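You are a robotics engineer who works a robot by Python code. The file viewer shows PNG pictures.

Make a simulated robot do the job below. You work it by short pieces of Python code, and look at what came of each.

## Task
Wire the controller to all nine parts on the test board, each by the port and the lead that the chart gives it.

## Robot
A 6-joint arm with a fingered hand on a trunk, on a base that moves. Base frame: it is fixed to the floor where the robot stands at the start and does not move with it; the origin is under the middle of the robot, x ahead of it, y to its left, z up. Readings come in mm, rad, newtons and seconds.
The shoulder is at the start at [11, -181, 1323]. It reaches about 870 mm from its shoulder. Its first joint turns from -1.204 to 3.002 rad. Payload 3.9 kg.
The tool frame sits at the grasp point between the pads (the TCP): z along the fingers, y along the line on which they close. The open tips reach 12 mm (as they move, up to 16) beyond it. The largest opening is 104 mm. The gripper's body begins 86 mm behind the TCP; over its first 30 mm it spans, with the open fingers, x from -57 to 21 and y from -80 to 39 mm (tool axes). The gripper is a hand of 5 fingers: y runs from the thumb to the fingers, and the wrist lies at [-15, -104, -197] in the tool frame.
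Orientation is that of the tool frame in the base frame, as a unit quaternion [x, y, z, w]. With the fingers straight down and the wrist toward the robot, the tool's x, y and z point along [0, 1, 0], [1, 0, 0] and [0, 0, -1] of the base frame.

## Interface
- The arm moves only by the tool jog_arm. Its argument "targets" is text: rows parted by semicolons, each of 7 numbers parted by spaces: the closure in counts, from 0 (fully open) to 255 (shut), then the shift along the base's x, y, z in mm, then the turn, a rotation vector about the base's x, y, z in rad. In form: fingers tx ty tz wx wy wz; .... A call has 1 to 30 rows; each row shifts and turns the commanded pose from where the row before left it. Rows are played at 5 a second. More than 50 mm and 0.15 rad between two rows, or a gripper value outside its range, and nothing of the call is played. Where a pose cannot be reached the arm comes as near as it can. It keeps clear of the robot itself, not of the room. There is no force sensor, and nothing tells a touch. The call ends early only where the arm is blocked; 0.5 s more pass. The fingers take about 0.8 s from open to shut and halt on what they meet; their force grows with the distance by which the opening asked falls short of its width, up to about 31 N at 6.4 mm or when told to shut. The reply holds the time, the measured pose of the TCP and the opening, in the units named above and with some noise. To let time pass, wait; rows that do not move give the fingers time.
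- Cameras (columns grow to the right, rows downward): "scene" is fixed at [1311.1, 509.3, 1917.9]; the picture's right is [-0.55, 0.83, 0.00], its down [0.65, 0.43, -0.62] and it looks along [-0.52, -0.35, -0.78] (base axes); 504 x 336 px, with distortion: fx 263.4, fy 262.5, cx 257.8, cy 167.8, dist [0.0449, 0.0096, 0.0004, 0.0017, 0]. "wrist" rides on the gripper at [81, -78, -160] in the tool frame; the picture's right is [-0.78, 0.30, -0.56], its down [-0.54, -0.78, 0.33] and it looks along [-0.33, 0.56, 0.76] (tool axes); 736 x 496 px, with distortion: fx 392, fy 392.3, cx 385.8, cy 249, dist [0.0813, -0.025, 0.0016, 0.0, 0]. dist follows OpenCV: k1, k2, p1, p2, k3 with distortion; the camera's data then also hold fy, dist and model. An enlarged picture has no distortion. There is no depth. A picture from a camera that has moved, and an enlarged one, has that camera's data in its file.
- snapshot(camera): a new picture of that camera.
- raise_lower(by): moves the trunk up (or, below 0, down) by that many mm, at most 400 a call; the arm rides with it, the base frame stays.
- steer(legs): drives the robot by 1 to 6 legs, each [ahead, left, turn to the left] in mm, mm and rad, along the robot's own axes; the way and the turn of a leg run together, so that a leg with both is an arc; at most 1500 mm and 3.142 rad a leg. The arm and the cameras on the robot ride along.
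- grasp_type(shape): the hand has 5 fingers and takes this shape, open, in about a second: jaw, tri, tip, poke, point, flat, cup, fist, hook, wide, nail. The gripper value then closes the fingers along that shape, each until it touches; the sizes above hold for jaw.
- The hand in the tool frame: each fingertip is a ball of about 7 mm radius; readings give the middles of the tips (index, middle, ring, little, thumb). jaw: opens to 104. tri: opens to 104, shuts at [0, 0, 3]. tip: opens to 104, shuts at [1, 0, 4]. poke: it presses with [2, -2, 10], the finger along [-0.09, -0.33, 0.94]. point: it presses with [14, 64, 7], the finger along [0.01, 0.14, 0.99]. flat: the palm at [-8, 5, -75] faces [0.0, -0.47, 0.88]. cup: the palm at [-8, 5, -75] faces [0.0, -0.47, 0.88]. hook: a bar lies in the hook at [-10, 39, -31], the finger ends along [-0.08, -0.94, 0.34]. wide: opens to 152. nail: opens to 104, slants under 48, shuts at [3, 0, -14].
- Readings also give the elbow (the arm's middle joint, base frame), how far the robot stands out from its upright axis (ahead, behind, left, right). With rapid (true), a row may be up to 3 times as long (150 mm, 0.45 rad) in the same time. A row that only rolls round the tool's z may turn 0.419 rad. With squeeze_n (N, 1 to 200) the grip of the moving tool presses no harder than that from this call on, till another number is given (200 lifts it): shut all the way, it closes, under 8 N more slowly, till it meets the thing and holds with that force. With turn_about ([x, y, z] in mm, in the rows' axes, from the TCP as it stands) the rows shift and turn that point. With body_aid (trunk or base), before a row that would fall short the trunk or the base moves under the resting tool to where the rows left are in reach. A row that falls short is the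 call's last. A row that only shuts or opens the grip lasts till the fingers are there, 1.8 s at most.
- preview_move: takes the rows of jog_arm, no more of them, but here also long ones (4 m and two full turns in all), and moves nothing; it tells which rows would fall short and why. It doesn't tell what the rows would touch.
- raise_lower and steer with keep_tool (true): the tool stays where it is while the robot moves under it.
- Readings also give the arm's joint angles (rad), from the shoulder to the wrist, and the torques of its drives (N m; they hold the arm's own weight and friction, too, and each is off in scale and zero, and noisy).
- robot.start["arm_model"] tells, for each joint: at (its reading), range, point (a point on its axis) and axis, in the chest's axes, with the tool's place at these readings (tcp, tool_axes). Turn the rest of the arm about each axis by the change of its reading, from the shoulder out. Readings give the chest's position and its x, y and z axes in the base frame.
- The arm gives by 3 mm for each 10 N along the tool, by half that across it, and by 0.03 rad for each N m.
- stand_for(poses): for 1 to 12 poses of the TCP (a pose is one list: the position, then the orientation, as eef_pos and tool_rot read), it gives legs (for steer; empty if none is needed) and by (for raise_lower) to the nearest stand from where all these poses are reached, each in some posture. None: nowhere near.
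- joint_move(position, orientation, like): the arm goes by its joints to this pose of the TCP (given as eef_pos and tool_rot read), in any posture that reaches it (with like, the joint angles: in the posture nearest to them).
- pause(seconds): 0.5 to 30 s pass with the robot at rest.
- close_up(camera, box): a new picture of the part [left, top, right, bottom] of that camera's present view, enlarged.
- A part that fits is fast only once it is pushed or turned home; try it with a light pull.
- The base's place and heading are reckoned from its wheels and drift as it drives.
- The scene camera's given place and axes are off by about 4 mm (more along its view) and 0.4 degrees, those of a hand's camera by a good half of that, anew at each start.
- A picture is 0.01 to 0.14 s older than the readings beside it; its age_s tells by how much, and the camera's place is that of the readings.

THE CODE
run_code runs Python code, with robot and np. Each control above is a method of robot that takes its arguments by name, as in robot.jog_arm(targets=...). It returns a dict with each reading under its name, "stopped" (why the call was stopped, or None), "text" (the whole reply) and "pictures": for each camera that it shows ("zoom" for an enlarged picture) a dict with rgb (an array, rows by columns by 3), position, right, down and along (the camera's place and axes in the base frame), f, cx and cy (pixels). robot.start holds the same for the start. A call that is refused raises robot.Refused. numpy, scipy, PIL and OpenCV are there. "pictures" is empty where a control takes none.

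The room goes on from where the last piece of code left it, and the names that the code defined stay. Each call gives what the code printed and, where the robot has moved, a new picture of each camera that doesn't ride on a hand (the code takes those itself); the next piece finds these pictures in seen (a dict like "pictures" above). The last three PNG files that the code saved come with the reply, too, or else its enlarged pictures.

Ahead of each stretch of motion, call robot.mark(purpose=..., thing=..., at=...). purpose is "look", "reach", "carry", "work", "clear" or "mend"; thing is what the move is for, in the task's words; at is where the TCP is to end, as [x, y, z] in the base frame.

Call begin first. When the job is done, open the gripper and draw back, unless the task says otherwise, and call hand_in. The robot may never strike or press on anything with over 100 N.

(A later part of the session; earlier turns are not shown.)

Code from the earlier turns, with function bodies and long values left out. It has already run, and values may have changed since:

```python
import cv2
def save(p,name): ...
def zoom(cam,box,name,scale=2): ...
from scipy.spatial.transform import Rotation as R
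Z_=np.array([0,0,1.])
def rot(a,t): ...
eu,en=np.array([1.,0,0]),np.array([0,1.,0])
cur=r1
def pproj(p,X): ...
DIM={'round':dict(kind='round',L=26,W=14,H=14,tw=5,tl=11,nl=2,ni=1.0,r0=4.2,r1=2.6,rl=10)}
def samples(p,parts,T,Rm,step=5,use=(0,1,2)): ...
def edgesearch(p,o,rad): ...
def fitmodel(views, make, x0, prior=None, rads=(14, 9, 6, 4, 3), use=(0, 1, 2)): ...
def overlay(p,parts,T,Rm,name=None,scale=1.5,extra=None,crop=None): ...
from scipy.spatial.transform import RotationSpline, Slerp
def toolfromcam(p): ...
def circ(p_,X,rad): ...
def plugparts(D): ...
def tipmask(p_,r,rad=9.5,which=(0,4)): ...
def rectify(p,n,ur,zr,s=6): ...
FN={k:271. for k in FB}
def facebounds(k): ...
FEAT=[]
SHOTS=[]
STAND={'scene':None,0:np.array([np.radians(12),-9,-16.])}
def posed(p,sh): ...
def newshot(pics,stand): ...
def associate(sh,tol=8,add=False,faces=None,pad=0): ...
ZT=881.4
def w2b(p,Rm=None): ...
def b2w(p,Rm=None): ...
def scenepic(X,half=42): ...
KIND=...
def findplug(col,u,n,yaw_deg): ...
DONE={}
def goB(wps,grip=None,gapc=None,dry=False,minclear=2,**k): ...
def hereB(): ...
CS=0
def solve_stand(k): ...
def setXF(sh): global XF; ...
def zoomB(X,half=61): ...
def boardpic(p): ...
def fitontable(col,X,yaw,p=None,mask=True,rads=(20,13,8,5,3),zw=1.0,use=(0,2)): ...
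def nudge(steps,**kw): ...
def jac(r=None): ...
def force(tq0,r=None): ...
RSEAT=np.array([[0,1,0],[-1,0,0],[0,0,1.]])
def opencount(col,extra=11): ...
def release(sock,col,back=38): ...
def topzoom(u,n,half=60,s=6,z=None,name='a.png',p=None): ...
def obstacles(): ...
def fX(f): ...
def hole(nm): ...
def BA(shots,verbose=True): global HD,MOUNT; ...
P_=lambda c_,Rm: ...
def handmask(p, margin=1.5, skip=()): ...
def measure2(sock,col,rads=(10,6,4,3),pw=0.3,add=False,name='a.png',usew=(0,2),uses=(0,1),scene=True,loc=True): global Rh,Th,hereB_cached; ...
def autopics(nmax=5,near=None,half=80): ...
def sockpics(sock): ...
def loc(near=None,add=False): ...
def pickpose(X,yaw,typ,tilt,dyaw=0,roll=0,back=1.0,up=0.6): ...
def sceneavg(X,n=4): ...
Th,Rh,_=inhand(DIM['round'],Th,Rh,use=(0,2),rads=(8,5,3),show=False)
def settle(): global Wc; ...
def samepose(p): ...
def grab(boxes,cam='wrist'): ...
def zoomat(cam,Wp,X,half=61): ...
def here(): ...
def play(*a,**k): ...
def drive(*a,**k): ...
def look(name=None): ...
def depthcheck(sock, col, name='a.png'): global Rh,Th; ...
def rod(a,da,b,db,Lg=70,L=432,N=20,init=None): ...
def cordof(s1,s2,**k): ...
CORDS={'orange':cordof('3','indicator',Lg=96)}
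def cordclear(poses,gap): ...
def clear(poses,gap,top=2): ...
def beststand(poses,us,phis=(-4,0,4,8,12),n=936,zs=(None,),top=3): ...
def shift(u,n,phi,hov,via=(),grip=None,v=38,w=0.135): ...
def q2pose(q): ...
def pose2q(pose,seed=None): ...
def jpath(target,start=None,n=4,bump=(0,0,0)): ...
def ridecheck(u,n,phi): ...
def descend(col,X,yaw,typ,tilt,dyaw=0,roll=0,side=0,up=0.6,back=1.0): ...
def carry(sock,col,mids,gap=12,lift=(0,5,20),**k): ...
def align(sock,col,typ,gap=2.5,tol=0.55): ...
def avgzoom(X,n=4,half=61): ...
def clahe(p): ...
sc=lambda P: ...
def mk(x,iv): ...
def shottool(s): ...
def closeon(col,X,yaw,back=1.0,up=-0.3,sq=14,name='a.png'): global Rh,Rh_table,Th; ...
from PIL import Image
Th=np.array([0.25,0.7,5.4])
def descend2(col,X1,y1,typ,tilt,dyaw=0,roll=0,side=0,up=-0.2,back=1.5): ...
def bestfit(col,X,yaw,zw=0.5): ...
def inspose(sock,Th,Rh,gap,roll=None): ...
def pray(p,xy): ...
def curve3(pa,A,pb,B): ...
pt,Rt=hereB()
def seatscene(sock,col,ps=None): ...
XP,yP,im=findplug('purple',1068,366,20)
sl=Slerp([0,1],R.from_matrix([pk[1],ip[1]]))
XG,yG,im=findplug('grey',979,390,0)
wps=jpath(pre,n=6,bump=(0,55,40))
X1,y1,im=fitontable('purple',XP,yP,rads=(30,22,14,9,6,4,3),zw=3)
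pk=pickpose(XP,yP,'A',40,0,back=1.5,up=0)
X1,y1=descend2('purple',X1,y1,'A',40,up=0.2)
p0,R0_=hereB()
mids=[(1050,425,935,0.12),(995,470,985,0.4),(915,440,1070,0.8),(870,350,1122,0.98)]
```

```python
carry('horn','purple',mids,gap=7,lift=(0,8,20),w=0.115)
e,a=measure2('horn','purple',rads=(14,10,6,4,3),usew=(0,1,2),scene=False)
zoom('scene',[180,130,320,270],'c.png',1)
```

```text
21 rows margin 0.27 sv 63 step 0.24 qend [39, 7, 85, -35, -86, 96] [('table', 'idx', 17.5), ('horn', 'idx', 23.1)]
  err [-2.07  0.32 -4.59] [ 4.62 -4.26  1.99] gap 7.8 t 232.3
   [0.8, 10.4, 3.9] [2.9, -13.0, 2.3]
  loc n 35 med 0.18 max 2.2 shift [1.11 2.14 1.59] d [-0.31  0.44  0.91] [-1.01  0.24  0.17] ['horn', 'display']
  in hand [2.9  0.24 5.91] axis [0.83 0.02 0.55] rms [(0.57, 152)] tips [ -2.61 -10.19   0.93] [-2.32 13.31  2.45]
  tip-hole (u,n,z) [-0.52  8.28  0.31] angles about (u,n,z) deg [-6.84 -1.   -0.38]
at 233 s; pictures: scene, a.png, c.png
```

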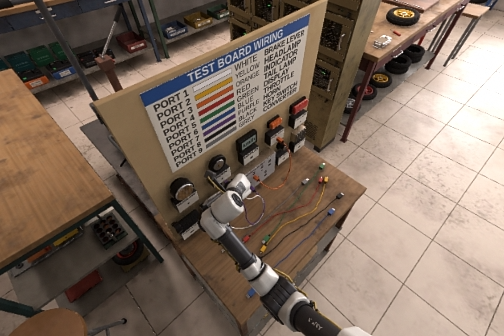

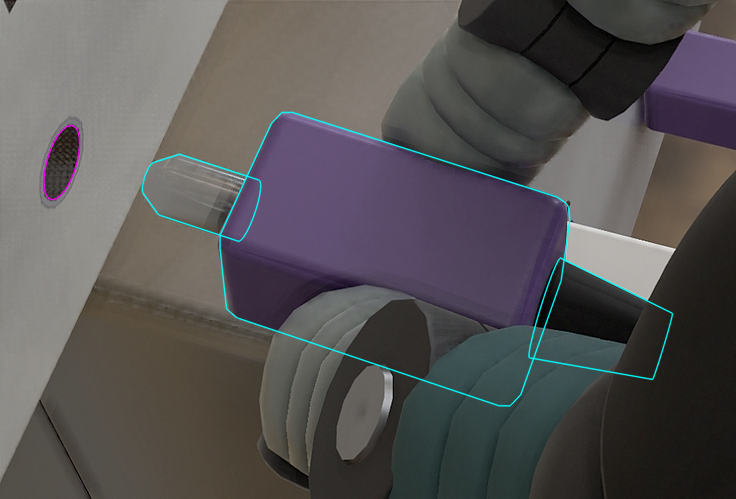

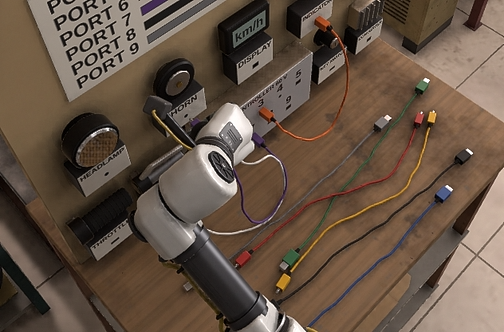

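```python
e,a=measure2('horn','purple',rads=(8,6,4,3),usew=(0,1),scene=False,loc=False,name='b.png',pw=0.15)
robot.mark(purpose='work',thing='purple lead into horn',at=b2w(inspose('horn',Th,Rh,0)[0]).tolist())
ip=inspose('horn',Th,Rh,9+2.5); goB([ip],v=8,gapc=11,minclear=0)
e,a=measure2('horn','purple',rads=(8,6,4,3),usew=(0,1),scene=False,pw=0.15)
```

```text
in hand [2.94 0.2  5.76] axis [0.83 0.02 0.55] rms [(0.61, 122)] tips [ -2.62 -10.23   0.77] [-2.17 13.26  2.36]
  tip-hole (u,n,z) [-0.34  8.36  0.57] angles about (u,n,z) deg [-7.15 -0.79 -0.04]
2 rows margin 0.40 sv 105 step 0.06 qend [44, 7, 79, -35, -91, 91] [('horn', 'idx', 18.9), ('horn^', 'idx', 29.6)]
  err [-0.29  2.98  1.88] [-4.91 -0.04  0.21] gap 7.2 t 234.4
  loc n 6 med 1.64 max 4.4 shift [ 2.37 -1.1  -0.02] d [ 1.45 -0.62  0.86] [-1.15  5.68 -1.78] []
  in hand [2.9  0.25 5.92] axis [0.82 0.03 0.57] rms [(0.54, 120)] tips [ -2.61 -10.2    0.86] [-1.76 13.32  0.12]
  tip-hole (u,n,z) [0.68 4.53 1.85] angles about (u,n,z) deg [ 0.95  0.33 -0.69]
at 235 s; pictures: scene, b.png, a.png
```

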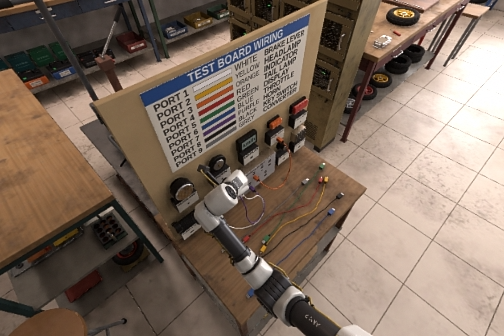

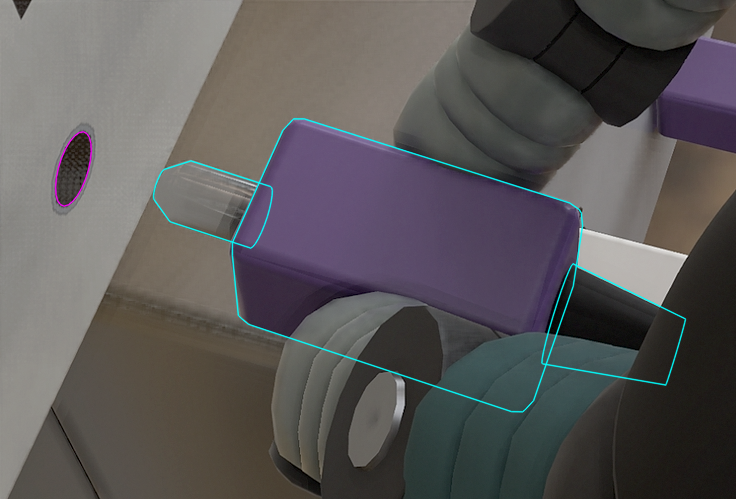

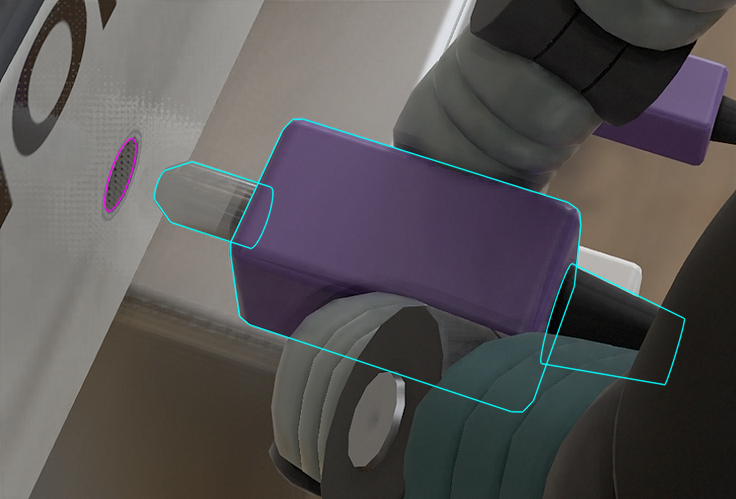

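```python
look(); save(Wc,'b.png'); P=sockpics('horn'); Image.fromarray(np.hstack([cv2.resize(p['rgb'],None,fx=.6,fy=.6) for p in P])).save('a.png')
```

```text
at 235 s; pictures: b.png
```

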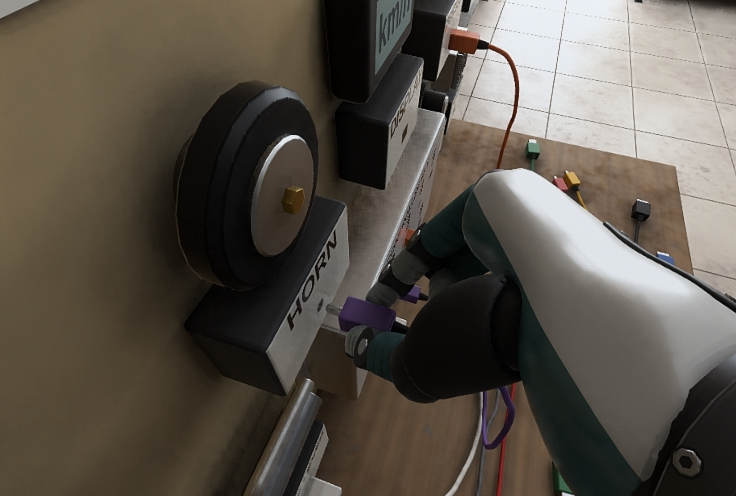

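```python
print(FN)
print([(s['stand'],len(s['obs']),s['d'].round(3)) for s in SHOTS[-4:]])
print([(round(f['u'],1),round(f['z'],1),round(f['A']),f['name']) for f in FEAT if f['face']=='horn'])
ur,zr=facebounds('horn'); rows=[]
for sh in SHOTS[-2:]:
    ims=[]
    for p in sh['pics']:
        im,ok=rectify(posed(p,sh),FN['horn'],ur,zr,5)
        if im is not None and ok.mean()>0.2: ims.append(im)
    rows.append(np.hstack((ims+[ims[0]*0]*3)[:3]))
Image.fromarray(np.vstack(rows)).save('a.png')
```

```text
{'headlamp': np.float64(262.08793525122815), 'horn': np.float64(262.08793525122815), 'display': np.float64(262.08793525122815), 'indicator': np.float64(262.08793525122815), 'tail': np.float64(262.08793525122815), 'throttle': np.float64(262.08793525122815), 'brake': np.float64(262.08793525122815), 'key': np.float64(262.08793525122815), 'converter': np.float64(262.08793525122815), 'ctrl': 274.0}
[(5, 11, array([ 0.28,  0.58,  0.64, -0.  ,  0.  ,  0.  ])), (5, 9, array([-0.79, -0.57, -0.57,  0.  ,  0.  , -0.  ])), (5, 35, array([-0.94,  0.61,  0.9 , -0.  ,  0.  ,  0.  ])), (5, 6, array([ 1.45, -0.62,  0.86, -0.  ,  0.01, -0.  ]))]
[(np.float64(885.4), np.float64(1151.7), 70, None), (np.float64(872.1), np.float64(1151.7), 72, None), (np.float64(859.2), np.float64(1152.1), 76, None), (np.float64(846.1), np.float64(1151.7), 75, None), (np.float64(865.6), np.float64(1125.4), 35, 'horn')]
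at 235 s; pictures: a.png
```

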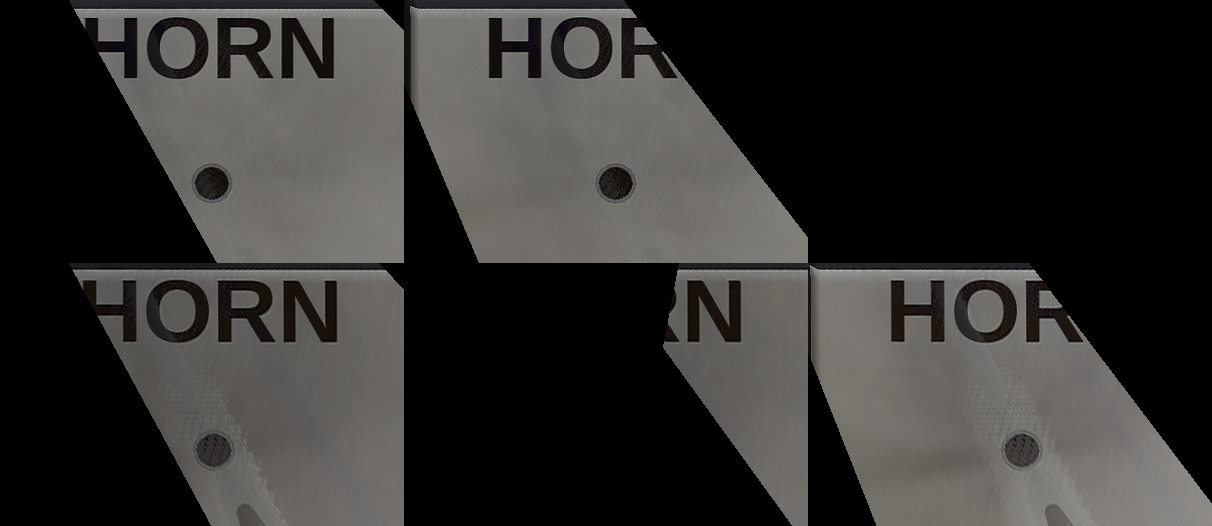

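```python
SHOTS.pop()
def localize(pics,tol=None,faces=None,add=False):
    first=not any(s['stand']==CS for s in SHOTS); best=None; st0=STAND[CS].copy(); ds=[s['d'].copy() for s in SHOTS]
    starts=[np.zeros(3)]+[np.array([0,s,0.]) for s in (2,-2,4,-4)]
    for d0 in starts:
        sh=newshot(pics,CS); sh['d'][:3]=d0; old=w2b(sh['p']); STAND[CS]=st0.copy()
        for s,d in zip(SHOTS,ds): s['d']=d.copy()
        n=associate(sh,tol=tol or (22 if first else 6),pad=8 if first else 2,faces=faces)
        if n<2: continue
        SHOTS.append(sh); solve_stand(CS); associate(sh,tol=2.5,pad=0,faces=faces,add=False); o=solve_stand(CS) if sh['obs'] else np.ones((1,2))*99; SHOTS.pop()
        sc=(np.abs(o).max(1)<1.2).sum()
        if best is None or sc>best[0]: best=(sc,sh,STAND[CS].copy(),[s['d'].copy() for s in SHOTS],o)
        if sc>=max(3,0.7*len(o)) and np.median(np.abs(o))<0.5: break
    if best is None: print('localize failed'); return None
    _,sh,STAND[CS],ds,o=best
    for s,d in zip(SHOTS,ds): s['d']=d
    SHOTS.append(sh); setXF(sh)
    print('  loc n',len(o),'med %.2f max %.1f'%(np.median(np.abs(o)),np.abs(o).max()),'shift',w2b(sh['p'])-old,'d',sh['d'][:3],sh['d'][3:]*1000,[FEAT[q[0]]['name'] for q in sh['obs'] if FEAT[q[0]]['name']]); return sh
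e,a=measure2('horn','purple',rads=(6,4,3),usew=(0,1),scene=False,pw=0.15)
```

```text
loc n 30 med 0.23 max 2.1 shift [-2.43 -0.62 -1.49] d [-0.25 -1.01 -0.63] [-0.53 -1.56  0.02] ['display']
  in hand [2.9  0.25 5.92] axis [0.82 0.03 0.57] rms [(0.55, 120)] tips [ -2.61 -10.2    0.86] [-1.76 13.32  0.11]
  tip-hole (u,n,z) [-0.31  3.76 -0.28] angles about (u,n,z) deg [ 0.98 -0.09 -0.52]
at 235 s; pictures: a.png
```

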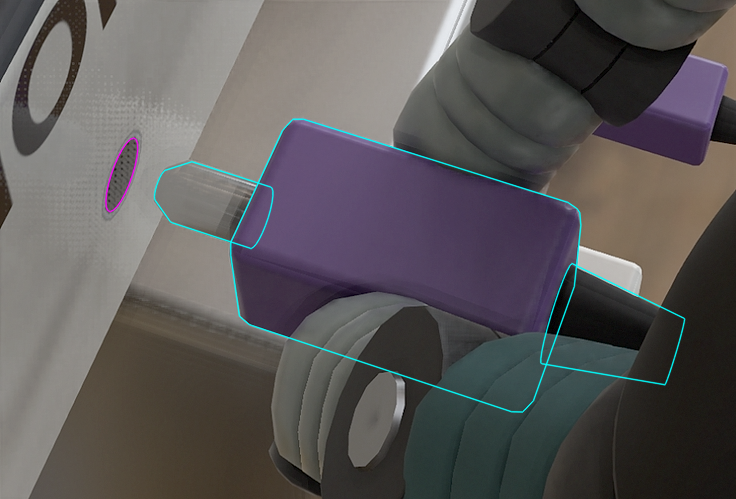

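```python
tq0=np.array(cur['joint torques'])
nudge([(0.25,-2.3,0.2),(0.05,-2.2,0)])
e,a=measure2('horn','purple',rads=(6,4,3),usew=(0,),scene=False,pw=0.5); print(force(tq0))
p=avgzoom(hole('horn')+en*4,half=45); Image.fromarray(clahe(p)).save('b.png')
```

```text
loc n 30 med 0.29 max 8.9 shift [-1.12  0.92  0.46] d [-1.06 -0.07 -0.15] [-0.25 -1.35  0.07] ['display']
  in hand [2.66 0.3  6.01] axis [0.81 0.04 0.58] rms [(0.18, 79)] tips [ -2.33 -10.16   1.13] [-1.82 13.36  0.18]
  tip-hole (u,n,z) [ 0.05 -0.04 -0.03] angles about (u,n,z) deg [ 1.77 -0.59 -1.37]
(array([-0.39, -1.81, -0.07]), array([ 1.14,  0.18, -0.26,  0.03, -0.05,  0.  ]))
at 236 s; pictures: scene, a.png, b.png
```

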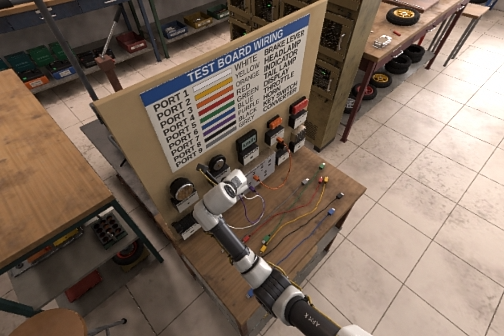

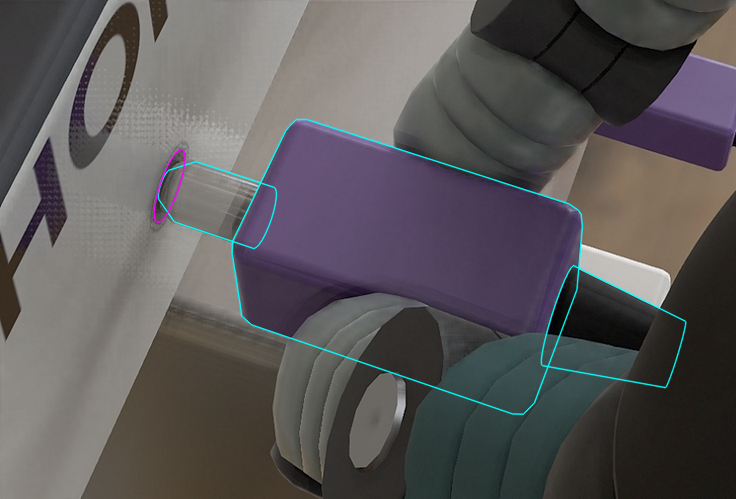

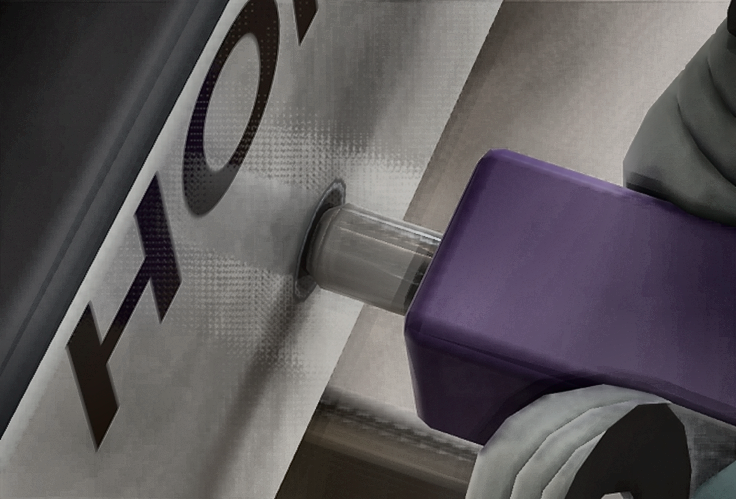

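```python
nudge([(0.1,-3,-0.3),(0.25,-3,-0.5),(0.25,-3,-0.4)])
print(force(tq0)); g,l=depthcheck('horn','purple')
```

```text
(array([ 1.1 , -8.15, -0.51]), array([ 0.81, -0.56, -0.4 , -0.05, -0.02,  0.07]))
  loc n 16 med 0.32 max 2.6 shift [1.66 0.5  1.18] d [0.48 0.34 1.03] [-0.03  0.35 -1.24] []
  gap to face 5.08 off [-0.28  0.12] lean deg [3.44 1.96 5.27] rms 0.29 tips [ -0.92 -10.15   0.21] [-1.92 13.21  0.49]
at 237 s; pictures: scene, a.png
```

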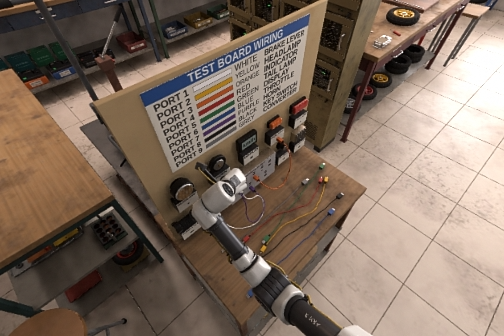

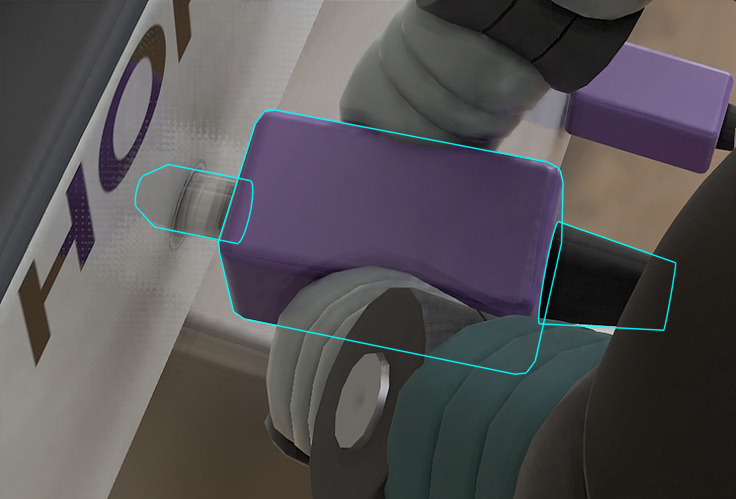

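```python
nudge([(1.7,-2,-1.1),(0.6,-4.5,-0.6),(0.5,-4.5,-0.5)])
print(force(tq0)); g,l=depthcheck('horn','purple')
```

```text
(array([ 2.65, -8.16, -1.73]), array([ 1.09, -0.43, -0.47, -0.04, -0.03,  0.01]))
  loc n 9 med 0.21 max 17.0 shift [-0.28 -1.61 -1.15] d [ 0.16 -1.08 -0.1 ] [-0.51 -1.21  0.14] []
  gap to face 0.52 off [-0.01  0.01] lean deg [4.58 0.76 3.91] rms 0.16 tips [ 4.69 -7.6   0.23] [ 5.58 13.23  1.95]
at 238 s; pictures: scene, a.png
```

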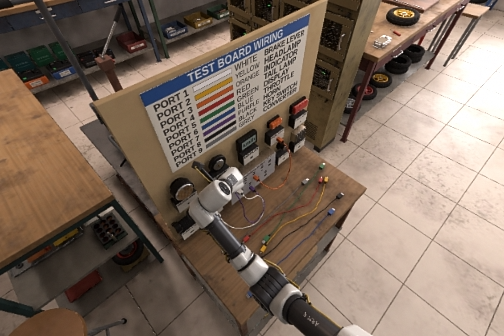

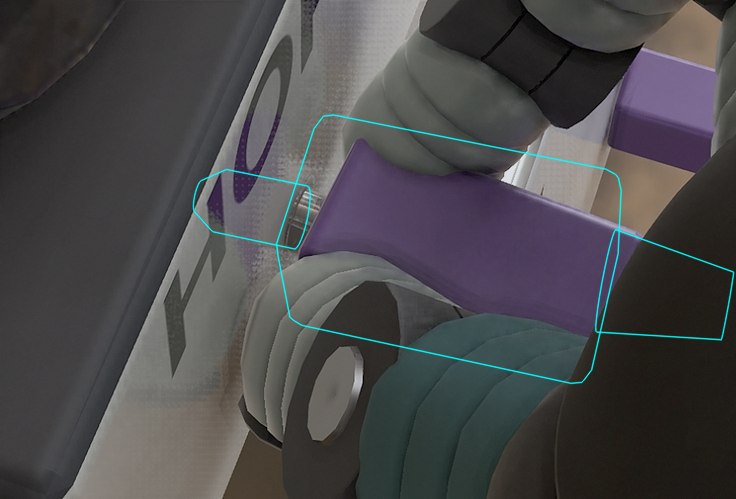

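```python
def depthcheck(sock,col,name='a.png',use=(0,2),doloc=True):
    global Th,Rh
    if doloc: loc(hole(sock))
    D=DIM[KIND[col]]; parts=plugparts(D); pt,Rt=hereB(); ft=np.array(cur['fingertips']); h=hole(sock)
    p=zoomB(h+en*15); a_,b_=toolfromcam(p)
    p['mask']=tipmask(p,cur,which=(4,))+[pproj(p,circ(p,a_+b_@(ft[0]+[0,0,-1]),7.0))]; p=boardpic(p)
    def mk(x,iv):
        Rp=R.from_rotvec(x[3:6]).as_matrix()@RSEAT; return parts,h+[x[0],0,x[2]]-Rp[:,0]*(13+x[1]),Rp
    a0=R.from_matrix(Rt@Rh@RSEAT.T).as_rotvec(); best=None; g0=np.clip((pt+Rt@Th-h)[1]-13,0,D['tl'])
    for g in np.arange(max(0,g0-2),min(D['tl'],g0+7)+0.1,1.5):
        for aa in (a0,np.zeros(3),a0*[0,1,0]+[0,0,-0.08],a0*[0,1,0]+[0,0,0.08]):
            x,e,n=fitmodel([p],mk,np.r_[0,g,0,aa],lambda x:np.r_[x[0]*8,x[2]*8,x[3:6]*8],use=use,rads=(10,6,3))
            o=samples(p,*mk(x,0),use=use); sc=edgesearch(p,o,1.5)[1].mean()-0.3*e-0.5*np.abs(x[3:]).max()
            if best is None or sc>best[0]: best=(sc,x,e)
    sc,x,e=best; _,T,Rp=mk(x,0); Th,Rh=Rt.T@(T-pt),Rt.T@Rp; overlay(p,*mk(x,0),name=name,scale=1)
    print('  gap to face %.2f off'%x[1],x[[0,2]],'lean deg',np.degrees(x[3:]),'rms %.2f score %.2f'%(e,sc),'tips',(ft[0]-Th)@Rh,(ft[4]-Th)@Rh); return x[1],x[3:]
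g,l=depthcheck('horn','purple',use=(0,)); print(cur['fingertips'],cur['finger_gap'])
pt,Rt=hereB(); print([(pt+Rt@np.array(cur['fingertips'][i])-hole('horn')).round(1) for i in (0,4)])
p=avgzoom(hole('horn')+en*12,half=50); Image.fromarray(clahe(p)).save('b.png')
```

```text
loc n 9 med 0.23 max 15.1 shift [ 0.05 -0.01 -0.09] d [ 0.19 -0.94 -0.18] [-0.53 -0.9   0.07] []
code25:73: RuntimeWarning: Mean of empty slice.
  rr=res(x,False); return x,float(np.sqrt((rr**2).mean())),len(rr)
numpy/_core/_methods.py:144: RuntimeWarning: invalid value encountered in scalar divide
  ret = ret.dtype.type(ret / rcount)
code169:13: RuntimeWarning: Mean of empty slice.
  o=samples(p,*mk(x,0),use=use); sc=edgesearch(p,o,1.5)[1].mean()-0.3*e-0.5*np.abs(x[3:]).max()
Traceback (most recent call last):
  File "code169", line 17, in <module>
    g,l=depthcheck('horn','purple',use=(0,)); print(cur['fingertips'],cur['finger_gap'])
        ~~~~~~~~~~^^^^^^^^^^^^^^^^^^^^^^^^^^
  File "code169", line 12, in depthcheck
    x,e,n=fitmodel([p],mk,np.r_[0,g,0,aa],lambda x:np.r_[x[0]*8,x[2]*8,x[3:6]*8],use=use,rads=(10,6,3))
          ~~~~~~~~^^^^^^^^^^^^^^^^^^^^^^^^^^^^^^^^^^^^^^^^^^^^^^^^^^^^^^^^^^^^^^^^^^^^^^^^^^^^^^^^^^^^^
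  File "code25", line 63, in fitmodel
    o=samples(p,*make(x,iv),use=use); e,w=edgesearch(p,o,rad); obs.append((o,e,w))
  File "code25", line 42, in samples
    keep&=~((o[:,0]!=k)&inhull(pr[k],o[:,4:6],3))
             ~^^^^^
IndexError: too many indices for array: array is 1-dimensional, but 2 were indexed
at 238 s; pictures: 1415_zoom.png, 1416_zoom.png, 1417_zoom.png
```

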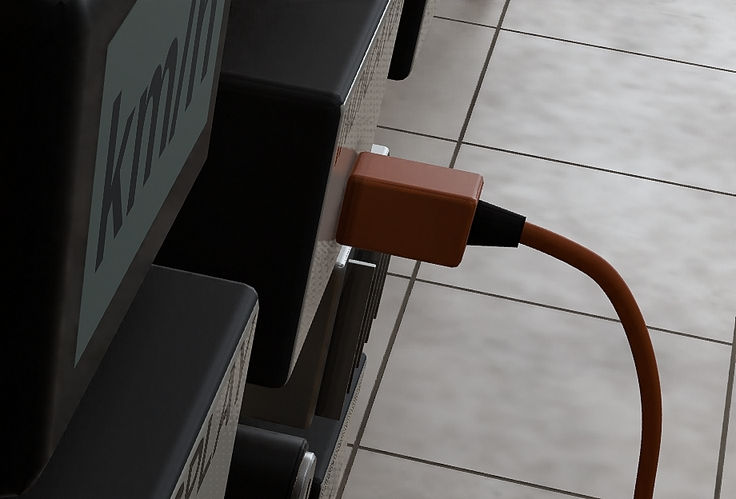

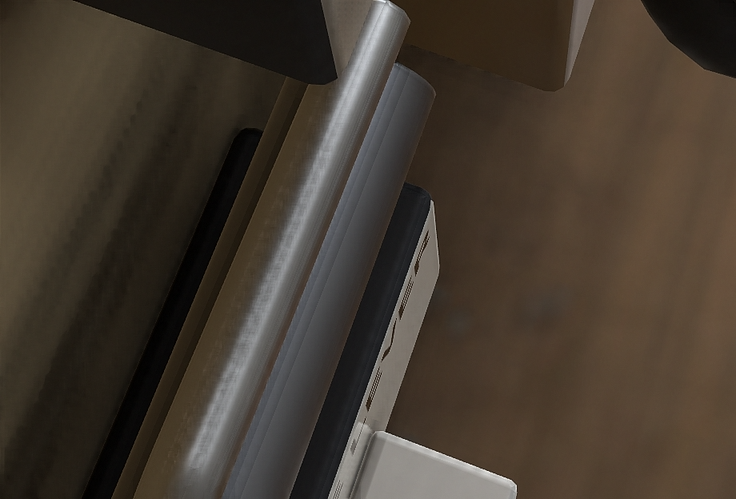

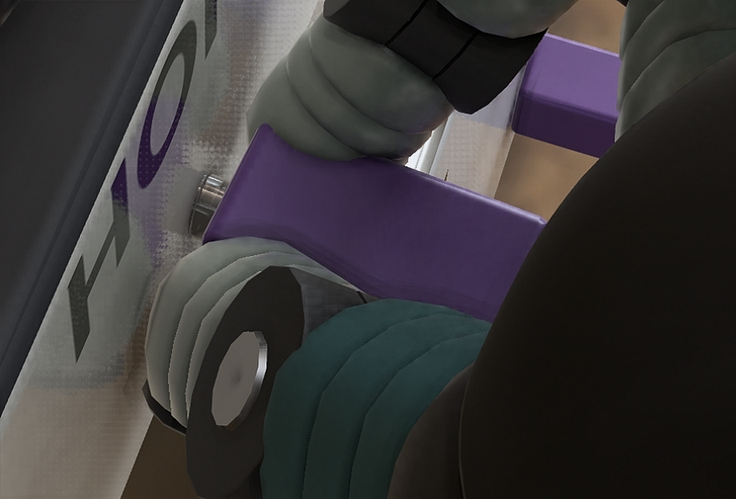

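```python
pt,Rt=hereB(); print(cur['fingertips'],cur['finger_gap'],[(pt+Rt@np.array(cur['fingertips'][i])-hole('horn')).round(1) for i in (0,4)])
robot.mark(purpose='mend',thing='purple lead in horn',at=b2w(pt+en*12).tolist())
nudge([(0,4.5,0)])
play([[opencount('purple',9),0,0,0,0,0,0]],force=True)
Xs=hole('horn')+en*(13+3); pk=pickpose(Xs,-np.pi/2,'A',40,back=4,up=0)
goB([pk],v=8,gapc=23,minclear=-3)
loc(hole('horn'))
Rt=hereB()[1]; Th,Rh=Rt.T@(Xs-hereB()[0]),Rt.T@RSEAT
def freeplug(sock,col,g0,name='a.png',use=(0,2)):
    D=DIM[KIND[col]]; parts=plugparts(D); h=hole(sock); pt,Rt=hereB(); ft=np.array(cur['fingertips'])
    p=zoomB(h+en*15); p['mask']=tipmask(p,cur); p=boardpic(p); best=None
    def mk(x,iv):
        Rp=R.from_rotvec(x[3:6]).as_matrix()@RSEAT; return parts,h+[x[0],0,x[2]]-Rp[:,0]*(13+x[1]),Rp
    for g in (g0-1.5,g0,g0+1.5):
        for aa in ([0,0,0],[0,0,0.07],[0,0,-0.07],[-0.1,0,0]):
            try: x,e,n=fitmodel([p],mk,np.r_[0,g,0,aa],lambda x:np.r_[x[0]*8,x[2]*8,x[3:6]*8],use=use,rads=(12,7,4,3))
            except Exception: continue
            o=samples(p,*mk(x,0),use=use); sc=edgesearch(p,o,1.5)[1].mean()-0.3*e-0.3*np.abs(x[3:]).max()
            if best is None or sc>best[0]: best=(sc,x,e)
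    sc,x,e=best; _,T,Rp=mk(x,0); overlay(p,*mk(x,0),name=name,scale=1)
    print('  gap %.2f off'%x[1],x[[0,2]],'lean deg',np.degrees(x[3:]),'rms %.2f score %.2f'%(e,sc),'tips',(pt+Rt@ft[0]-T)@Rp,(pt+Rt@ft[4]-T)@Rp); return T,Rp,x
T_,Rp_,x_=freeplug('horn','purple',3)
```

```text
[[0.8, 11.3, 4.1], [-9.2, -2.0, -58.7], [-24.4, -4.0, -64.6], [-37.1, -6.1, -70.1], [1.9, -9.5, 2.1]] 8.8 [array([-8.2,  8.2,  1. ]), array([12.7,  8.6,  2.4])]
4 rows margin 0.41 sv 102 step 0.05 qend [41, 7, 82, -33, -87, 97] [('horn', 'idx', 0.5), ('horn^', 'idx', 15.2)]
  err [ 0.92 -0.56  0.35] [5.29 0.24 1.88] gap 24.3 t 241.2
  loc n 27 med 0.28 max 1.4 shift [-0.27  0.61  1.01] d [-0.11 -0.17  0.82] [-1.06 -1.16 -1.27] ['display']
  gap 2.82 off [ 0.23 -0.17] lean deg [-1.34 -6.17 -4.01] rms 0.40 score 0.81 tips [ -3.23 -18.96   3.05] [-7.27 17.44 -0.84]
at 241 s; pictures: scene, a.png
```

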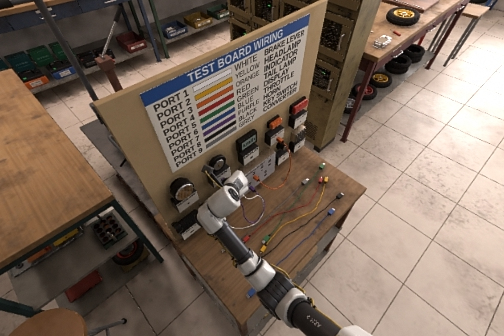

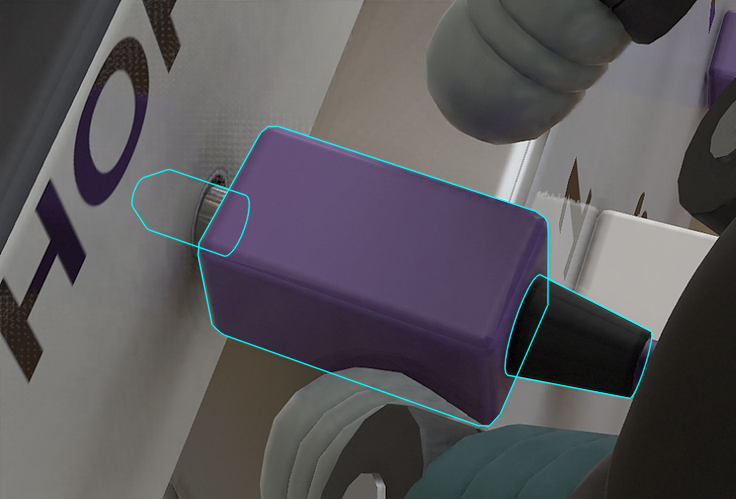

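```python
pt,Rt=hereB(); ft=np.array(cur['fingertips']); m=pt+Rt@(ft[0]+ft[4])/2-hole('horn'); print(m)
nudge([(-m[0],0,-m[2]-0.3)])
play([[255,0,0,0,0,0,0]],squeeze_n=18,force=True); print(cur['fingertips'],cur['finger_gap'])
tq0=np.array(cur['joint torques'])
loc(hole('horn')); T_,Rp_,x_=freeplug('horn','purple',2.8,name='b.png')
robot.mark(purpose='work',thing='purple lead into horn',at=b2w(hereB()[0]-en*5).tolist())
nudge([(0.2,-3.5,-0.4),(0.3,-3.5,-0.4)]); print(force(tq0),cur['fingertips'],cur['finger_gap'])
loc(hole('horn')); T_,Rp_,x_=freeplug('horn','purple',1.5)
```

```text
[ 0.85 21.09  0.44]
[[1.2, 9.2, 4.0], [-7.6, -3.1, -53.2], [-25.0, -7.2, -62.3], [-34.9, -7.2, -66.8], [-0.1, -13.6, 2.5]] 7.7
  loc n 28 med 0.25 max 1.2 shift [-0.64  0.39 -1.42] d [-0.66  0.21 -0.6 ] [-0.65  0.9   1.37] ['display']
  gap 2.92 off [ 0.05 -0.06] lean deg [-0.57 -6.78 -1.49] rms 0.42 score 0.78 tips [ -3.43 -11.16   1.2 ] [-5.98 11.45 -1.25]
(array([ 1.65, -7.13, -0.43]), array([-0.42, -0.04,  0.09, -0.01,  0.02,  0.  ])) [[1.2, 9.2, 4.0], [-7.8, -1.5, -58.3], [-25.3, -5.1, -64.7], [-37.0, -4.9, -71.1], [-2.3, -14.6, 2.7]] 7.4
  loc n 27 med 0.27 max 6.5 shift [0.64 0.35 1.95] d [-0.02  0.5   1.36] [-1.05  1.4   0.47] ['display']
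  gap 2.64 off [-0.14 -0.02] lean deg [-1.52 -2.33  2.25] rms 0.41 score 0.72 tips [ -2.63 -10.88   1.  ] [-5.18 12.97 -1.3 ]
at 244 s; pictures: scene, b.png, a.png
```

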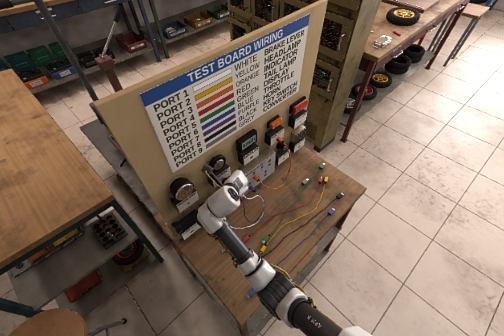

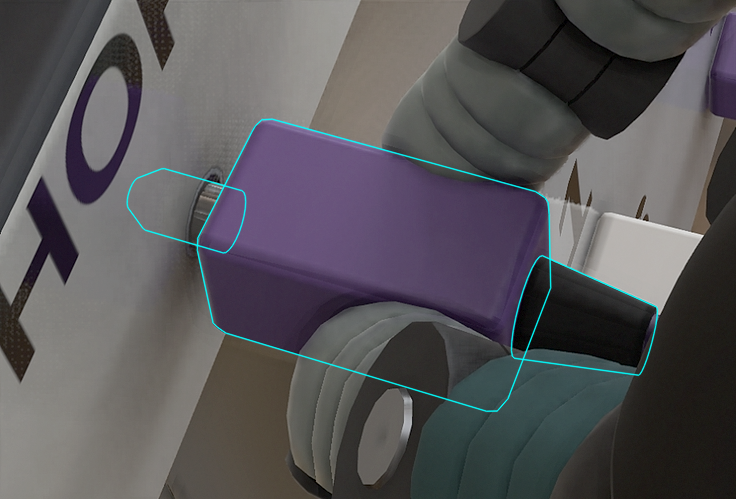

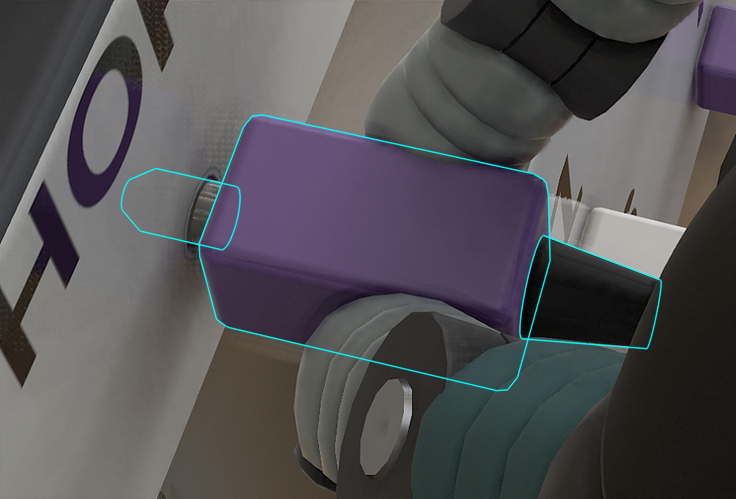

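```python
nudge([(0.8,-3.5,0.0),(0.4,-4,-0.2)]); print(force(tq0),cur['fingertips'],cur['finger_gap'])
loc(hole('horn')); T_,Rp_,x_=freeplug('horn','purple',1.0)
```

```text
(array([  1.46, -16.21,   0.72]), array([ 0.24, -0.73, -0.29, -0.07,  0.01, -0.01])) [[1.2, 9.2, 4.0], [-7.9, -1.9, -58.8], [-25.0, -3.5, -65.9], [-37.0, -4.9, -71.1], [-3.3, -14.4, 2.6]] 7.4
  loc n 25 med 0.25 max 1.5 shift [-0.12  0.51 -1.71] d [-0.13  0.93 -0.33] [0.37 1.15 0.62] ['display']
  gap 0.23 off [-0.18  0.11] lean deg [ 0.72 -0.99  2.1 ] rms 0.27 score 0.72 tips [ -0.94 -10.5    1.45] [-4.26 13.21 -0.97]
at 245 s; pictures: scene, a.png
```

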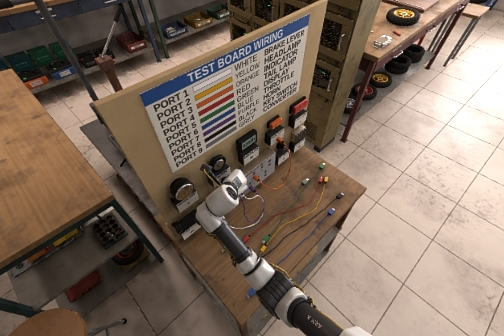

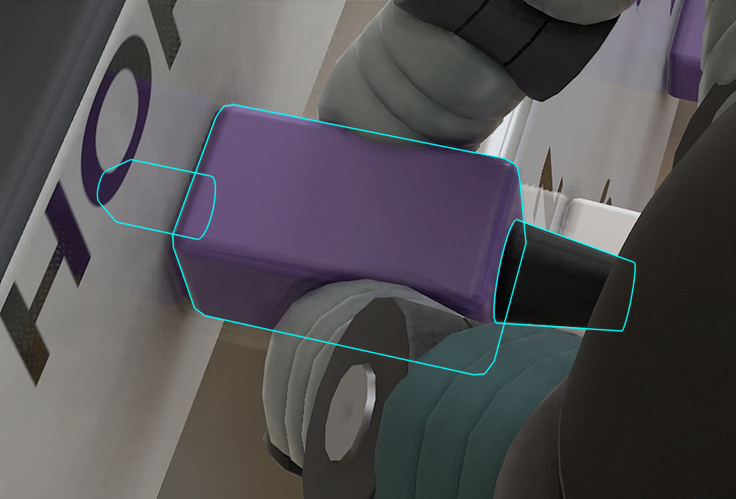

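```python
del CORDS['purple1']; CORDS['purple']=cordof('horn','7'); print(CORDS['purple'][::2].round())
XG,yG,im=findplug('grey',979,390,-5); Image.fromarray(im).save('a.png')
pk=pickpose(XG,yG,'A',40,0,back=3,up=0); p0,R0_=hereB(); sl=Slerp([0,1],R.from_matrix([R0_,pk[1]]))
def towps(mids,sl): return [(np.array(m[:3],float),sl(m[3]).as_matrix()) for m in mids]
wps=towps([(*(p0+[0,14,22]),0),(*(p0+[25,70,40]),0.05),(960,440,1110,0.35),(990,440,1000,0.8)],sl)+[(pk[0]+[2,8,48],pk[1]),(pk[0]+[0,0,17],pk[1])]
goB(wps,dry=True,grip=opencount('grey')); print(clear([pk],30,3))
```

```text
[[ 866.  298. 1125.]
 [ 868.  332. 1100.]
 [ 872.  349. 1060.]
 [ 875.  359. 1017.]
 [ 875.  368.  974.]
 [ 866.  378.  933.]
 [ 841.  385.  899.]
 [ 801.  384.  888.]
 [ 765.  372.  905.]
 [ 745.  348.  935.]
 [ 740.  310.  952.]]
code57:24: RuntimeWarning: Mean of empty slice.
  o=samples(p,*mk(x,0),use=(0,2),step=2); sc=edgesearch(p,o,1.5)[1].mean()-0.2*e
Traceback (most recent call last):
  File "code173", line 2, in <module>
    XG,yG,im=findplug('grey',979,390,-5); Image.fromarray(im).save('a.png')
             ~~~~~~~~^^^^^^^^^^^^^^^^^^^
  File "code57", line 23, in findplug
    x,e,m=fitmodel([p],mk,[u+du,n+dn,np.radians(yaw_deg)],None,use=(0,2),rads=(8,5,3,2))
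          ~~~~~~~~^^^^^^^^^^^^^^^^^^^^^^^^^^^^^^^^^^^^^^^^^^^^^^^^^^^^^^^^^^^^^^^^^^^^^^
  File "code25", line 63, in fitmodel
    o=samples(p,*make(x,iv),use=use); e,w=edgesearch(p,o,rad); obs.append((o,e,w))
  File "code25", line 42, in samples
    keep&=~((o[:,0]!=k)&inhull(pr[k],o[:,4:6],3))
             ~^^^^^
IndexError: too many indices for array: array is 1-dimensional, but 2 were indexed
at 245 s; pictures: 1478_zoom.png
```

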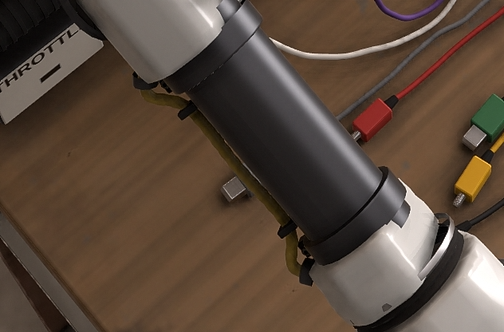

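```python
XG,yG=np.array([978.8,390.7,ZT+7]),np.radians(-5); ps=scenepic(XG); print(pproj(ps,XG+rot(Z_,yG)[:,0]*21))
pk=pickpose(XG,yG,'A',40,0,back=3,up=0); p0,R0_=hereB(); sl=Slerp([0,1],R.from_matrix([R0_,pk[1]]))
def towps(mids,sl): return [(np.array(m[:3],float),sl(m[3]).as_matrix()) for m in mids]
wps=towps([(*(p0+[0,22,20]),0),(*(p0+[25,75,36]),0.05),(960,440,1110,0.35),(990,440,1000,0.8)],sl)+[(pk[0]+[2,8,48],pk[1]),(pk[0]+[0,0,17],pk[1])]
goB(wps,dry=True,grip=opencount('grey')); print(clear([pk],30,3))
Image.new('RGB',(8,8)).save('t.png')
```

```text
[[231.36 191.44]]
17 rows margin 0.23 sv 61 step 0.25 qend [12, 26, 90, 55, -57, 19] [('horn', 'idx', 11.0), ('horn^', 'idx', 21.7), ('white', 3, 'ring', [932, 376, 908]), ('purple', -7, 'lit', [872, 373, 953])]
every row is in reach
[('table', 'idx', 10.8), ('relbrake', 'idx', 53.9), ('plugbrake', 'idx', 63.8), ('white', -5, 'ring', [930, 386, 903]), ('purple', -7, 'palm', [869, 375, 943])]
at 245 s; pictures: scene, t.png
```

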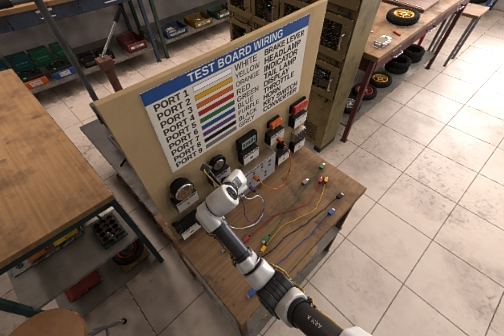

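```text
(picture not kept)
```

```python
nudge([(0,9.5,0)])
p0,R0_=release('horn','purple')
robot.mark(purpose='reach',thing='grey lead',at=b2w(pk[0]).tolist())
wps=towps([(*(p0+[0,22,20]),0),(*(p0+[25,75,36]),0.05),(960,445,1100,0.4),(985,460,985,0.9),(978,435,925,1)],sl)+[(pk[0]+[0,0,18],pk[1])]
goB(wps,grip=opencount('grey'),minclear=-3)
loc(hole('throttle')); X1,y1=bestfit('grey',XG,yG,zw=2); save(Wc,'a.png')
Image.fromarray(np.hstack([seatscene(s,c) for s,c in DONE.items()])).save('c.png')
```

```text
18 rows margin 0.21 sv 54 step 0.22 qend [11, 27, 91, 55, -57, 19] [('plughorn', 'th', 7.6), ('relhorn', 'th', 10.7), ('white', 4, 'ring', [932, 376, 908]), ('purple', -7, 'lit', [872, 373, 953])]
  err [0.54 0.64 0.92] [ 3.87 -2.83 -1.29] gap 30.0 t 251.3
  loc n 19 med 0.28 max 1.1 shift [-0.41 -1.09  0.1 ] d [ 0.49 -0.12 -0.37] [0.08 0.97 1.29] ['throttle']
  plug [978.69 390.74 888.23] yaw -5.3 rms 0.16
  tips in plug frame [ -3.04 -22.1   17.57] [-3.55 20.79 18.85]
  scene seat 3 orange gap 0.9 score 36
  scene seat indicator orange gap 0.2 score 46
  scene seat brake white gap 0.4 score 46
  scene seat 1 white gap 0.5 score 38
  scene seat 7 purple gap 0.2 score 32
  scene seat horn purple gap 0.2 score 32
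at 251 s; pictures: scene, b.png, a.png, c.png
```

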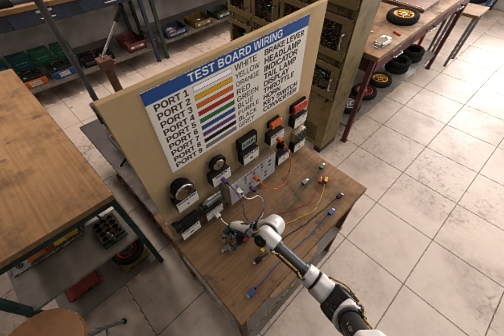

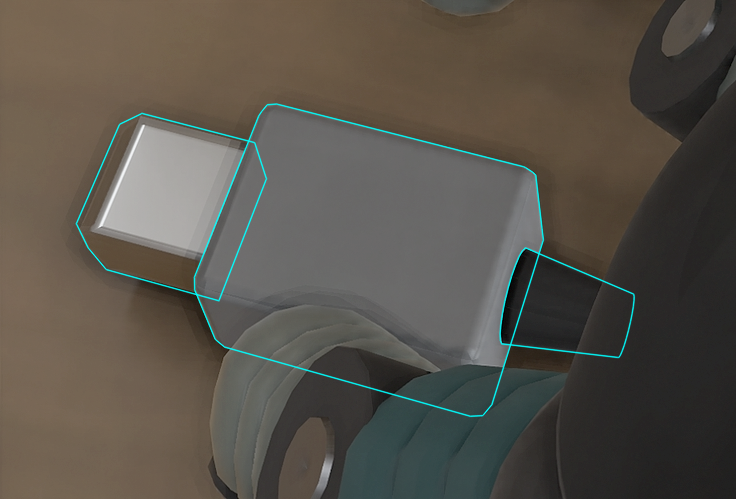

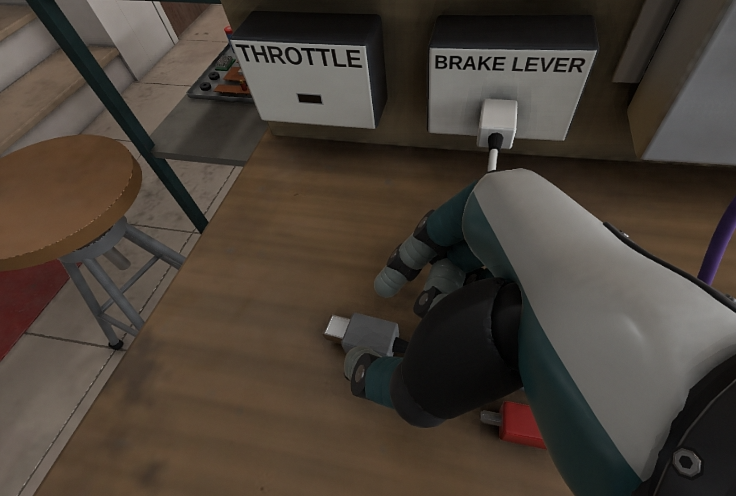

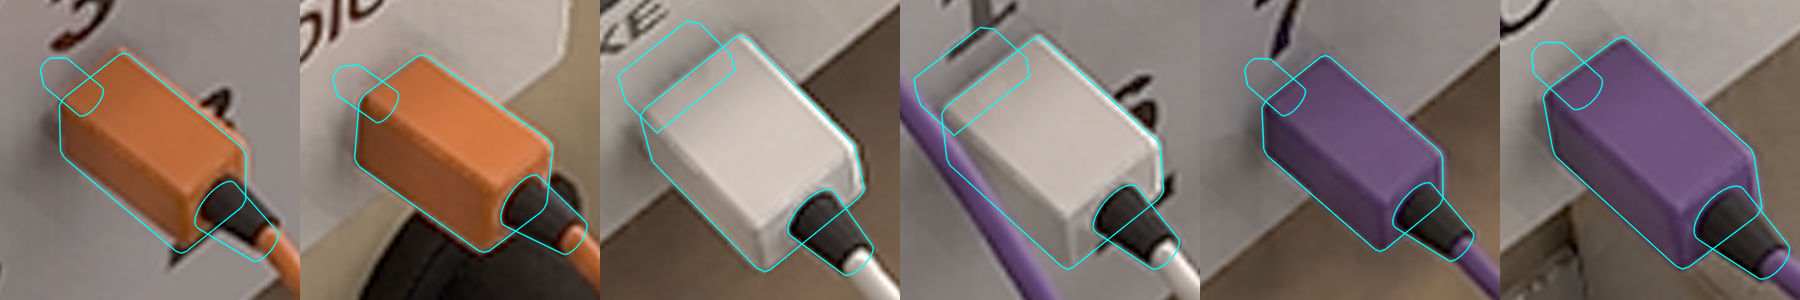

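```python
X1,y1=descend2('grey',X1,y1,'A',40,up=0,back=3)
closeon('grey',X1,y1,back=3.0,up=0.0,sq=16)
mids=[(955,450,925,0.12),(880,495,945,0.4),(750,490,950,0.8),(665,430,955,0.97),(645,360,955,1.0)]
carry('9','grey',mids,gap=7,lift=(0,8,20),dry=True); print(clear([inspose('9',Th,Rh,0)],16,3))
```

```text
2 rows margin 0.60 sv 73 step 0.03 qend [11, 26, 88, 55, -55, 17] [('table', 'idx', 10.7), ('relbrake', 'idx', 54.0), ('white', -5, 'ring', [930, 386, 903]), ('purple', -6, 'palm', [869, 375, 943])]
  err [ 0.49 -1.   -0.11] [-1.68  1.94 -4.23] gap 30.4 t 252.2
  plug [978.45 390.1  887.1 ] yaw -5.2 rms 0.24 n 162
  tips in plug frame [ -2.92 -22.3   -0.33] [-2.98 21.01  0.9 ]
  plug [978.49 390.11 887.17] yaw -5.2 rms 0.23 n 179
  tips in plug frame [ -3.87 -23.75   0.12] [-3.5  20.95  1.19]
   [1.5, 14.7, 4.8] [0.9, -14.7, 2.9] 15.2
  in hand [2.51 0.89 6.  ] axis [0.76 0.01 0.65] rms 0.52 n 204 tips [ -1.35 -13.82   0.52] [-3.46 15.57  1.  ]
   up vector [ 0.01 -0.02  1.  ]
19 rows margin 0.45 sv 43 step 0.28 qend [30, 30, 55, -14, -49, 108] [('table', 'idx', 17.1), ('ctrl', 'idx', 27.5), ('orange', -2, 'idx', [651, 419, 952]), ('white', -3, 'ring', [930, 386, 903]), ('purple', -4, 'lit', [869, 375, 943])]
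every row is in reach
[('ctrl', 'idx', 7.5), ('rel3', 'th', 25.3), ('plug3', 'th', 27.3)]
at 254 s; pictures: scene, b.png, a.png
```

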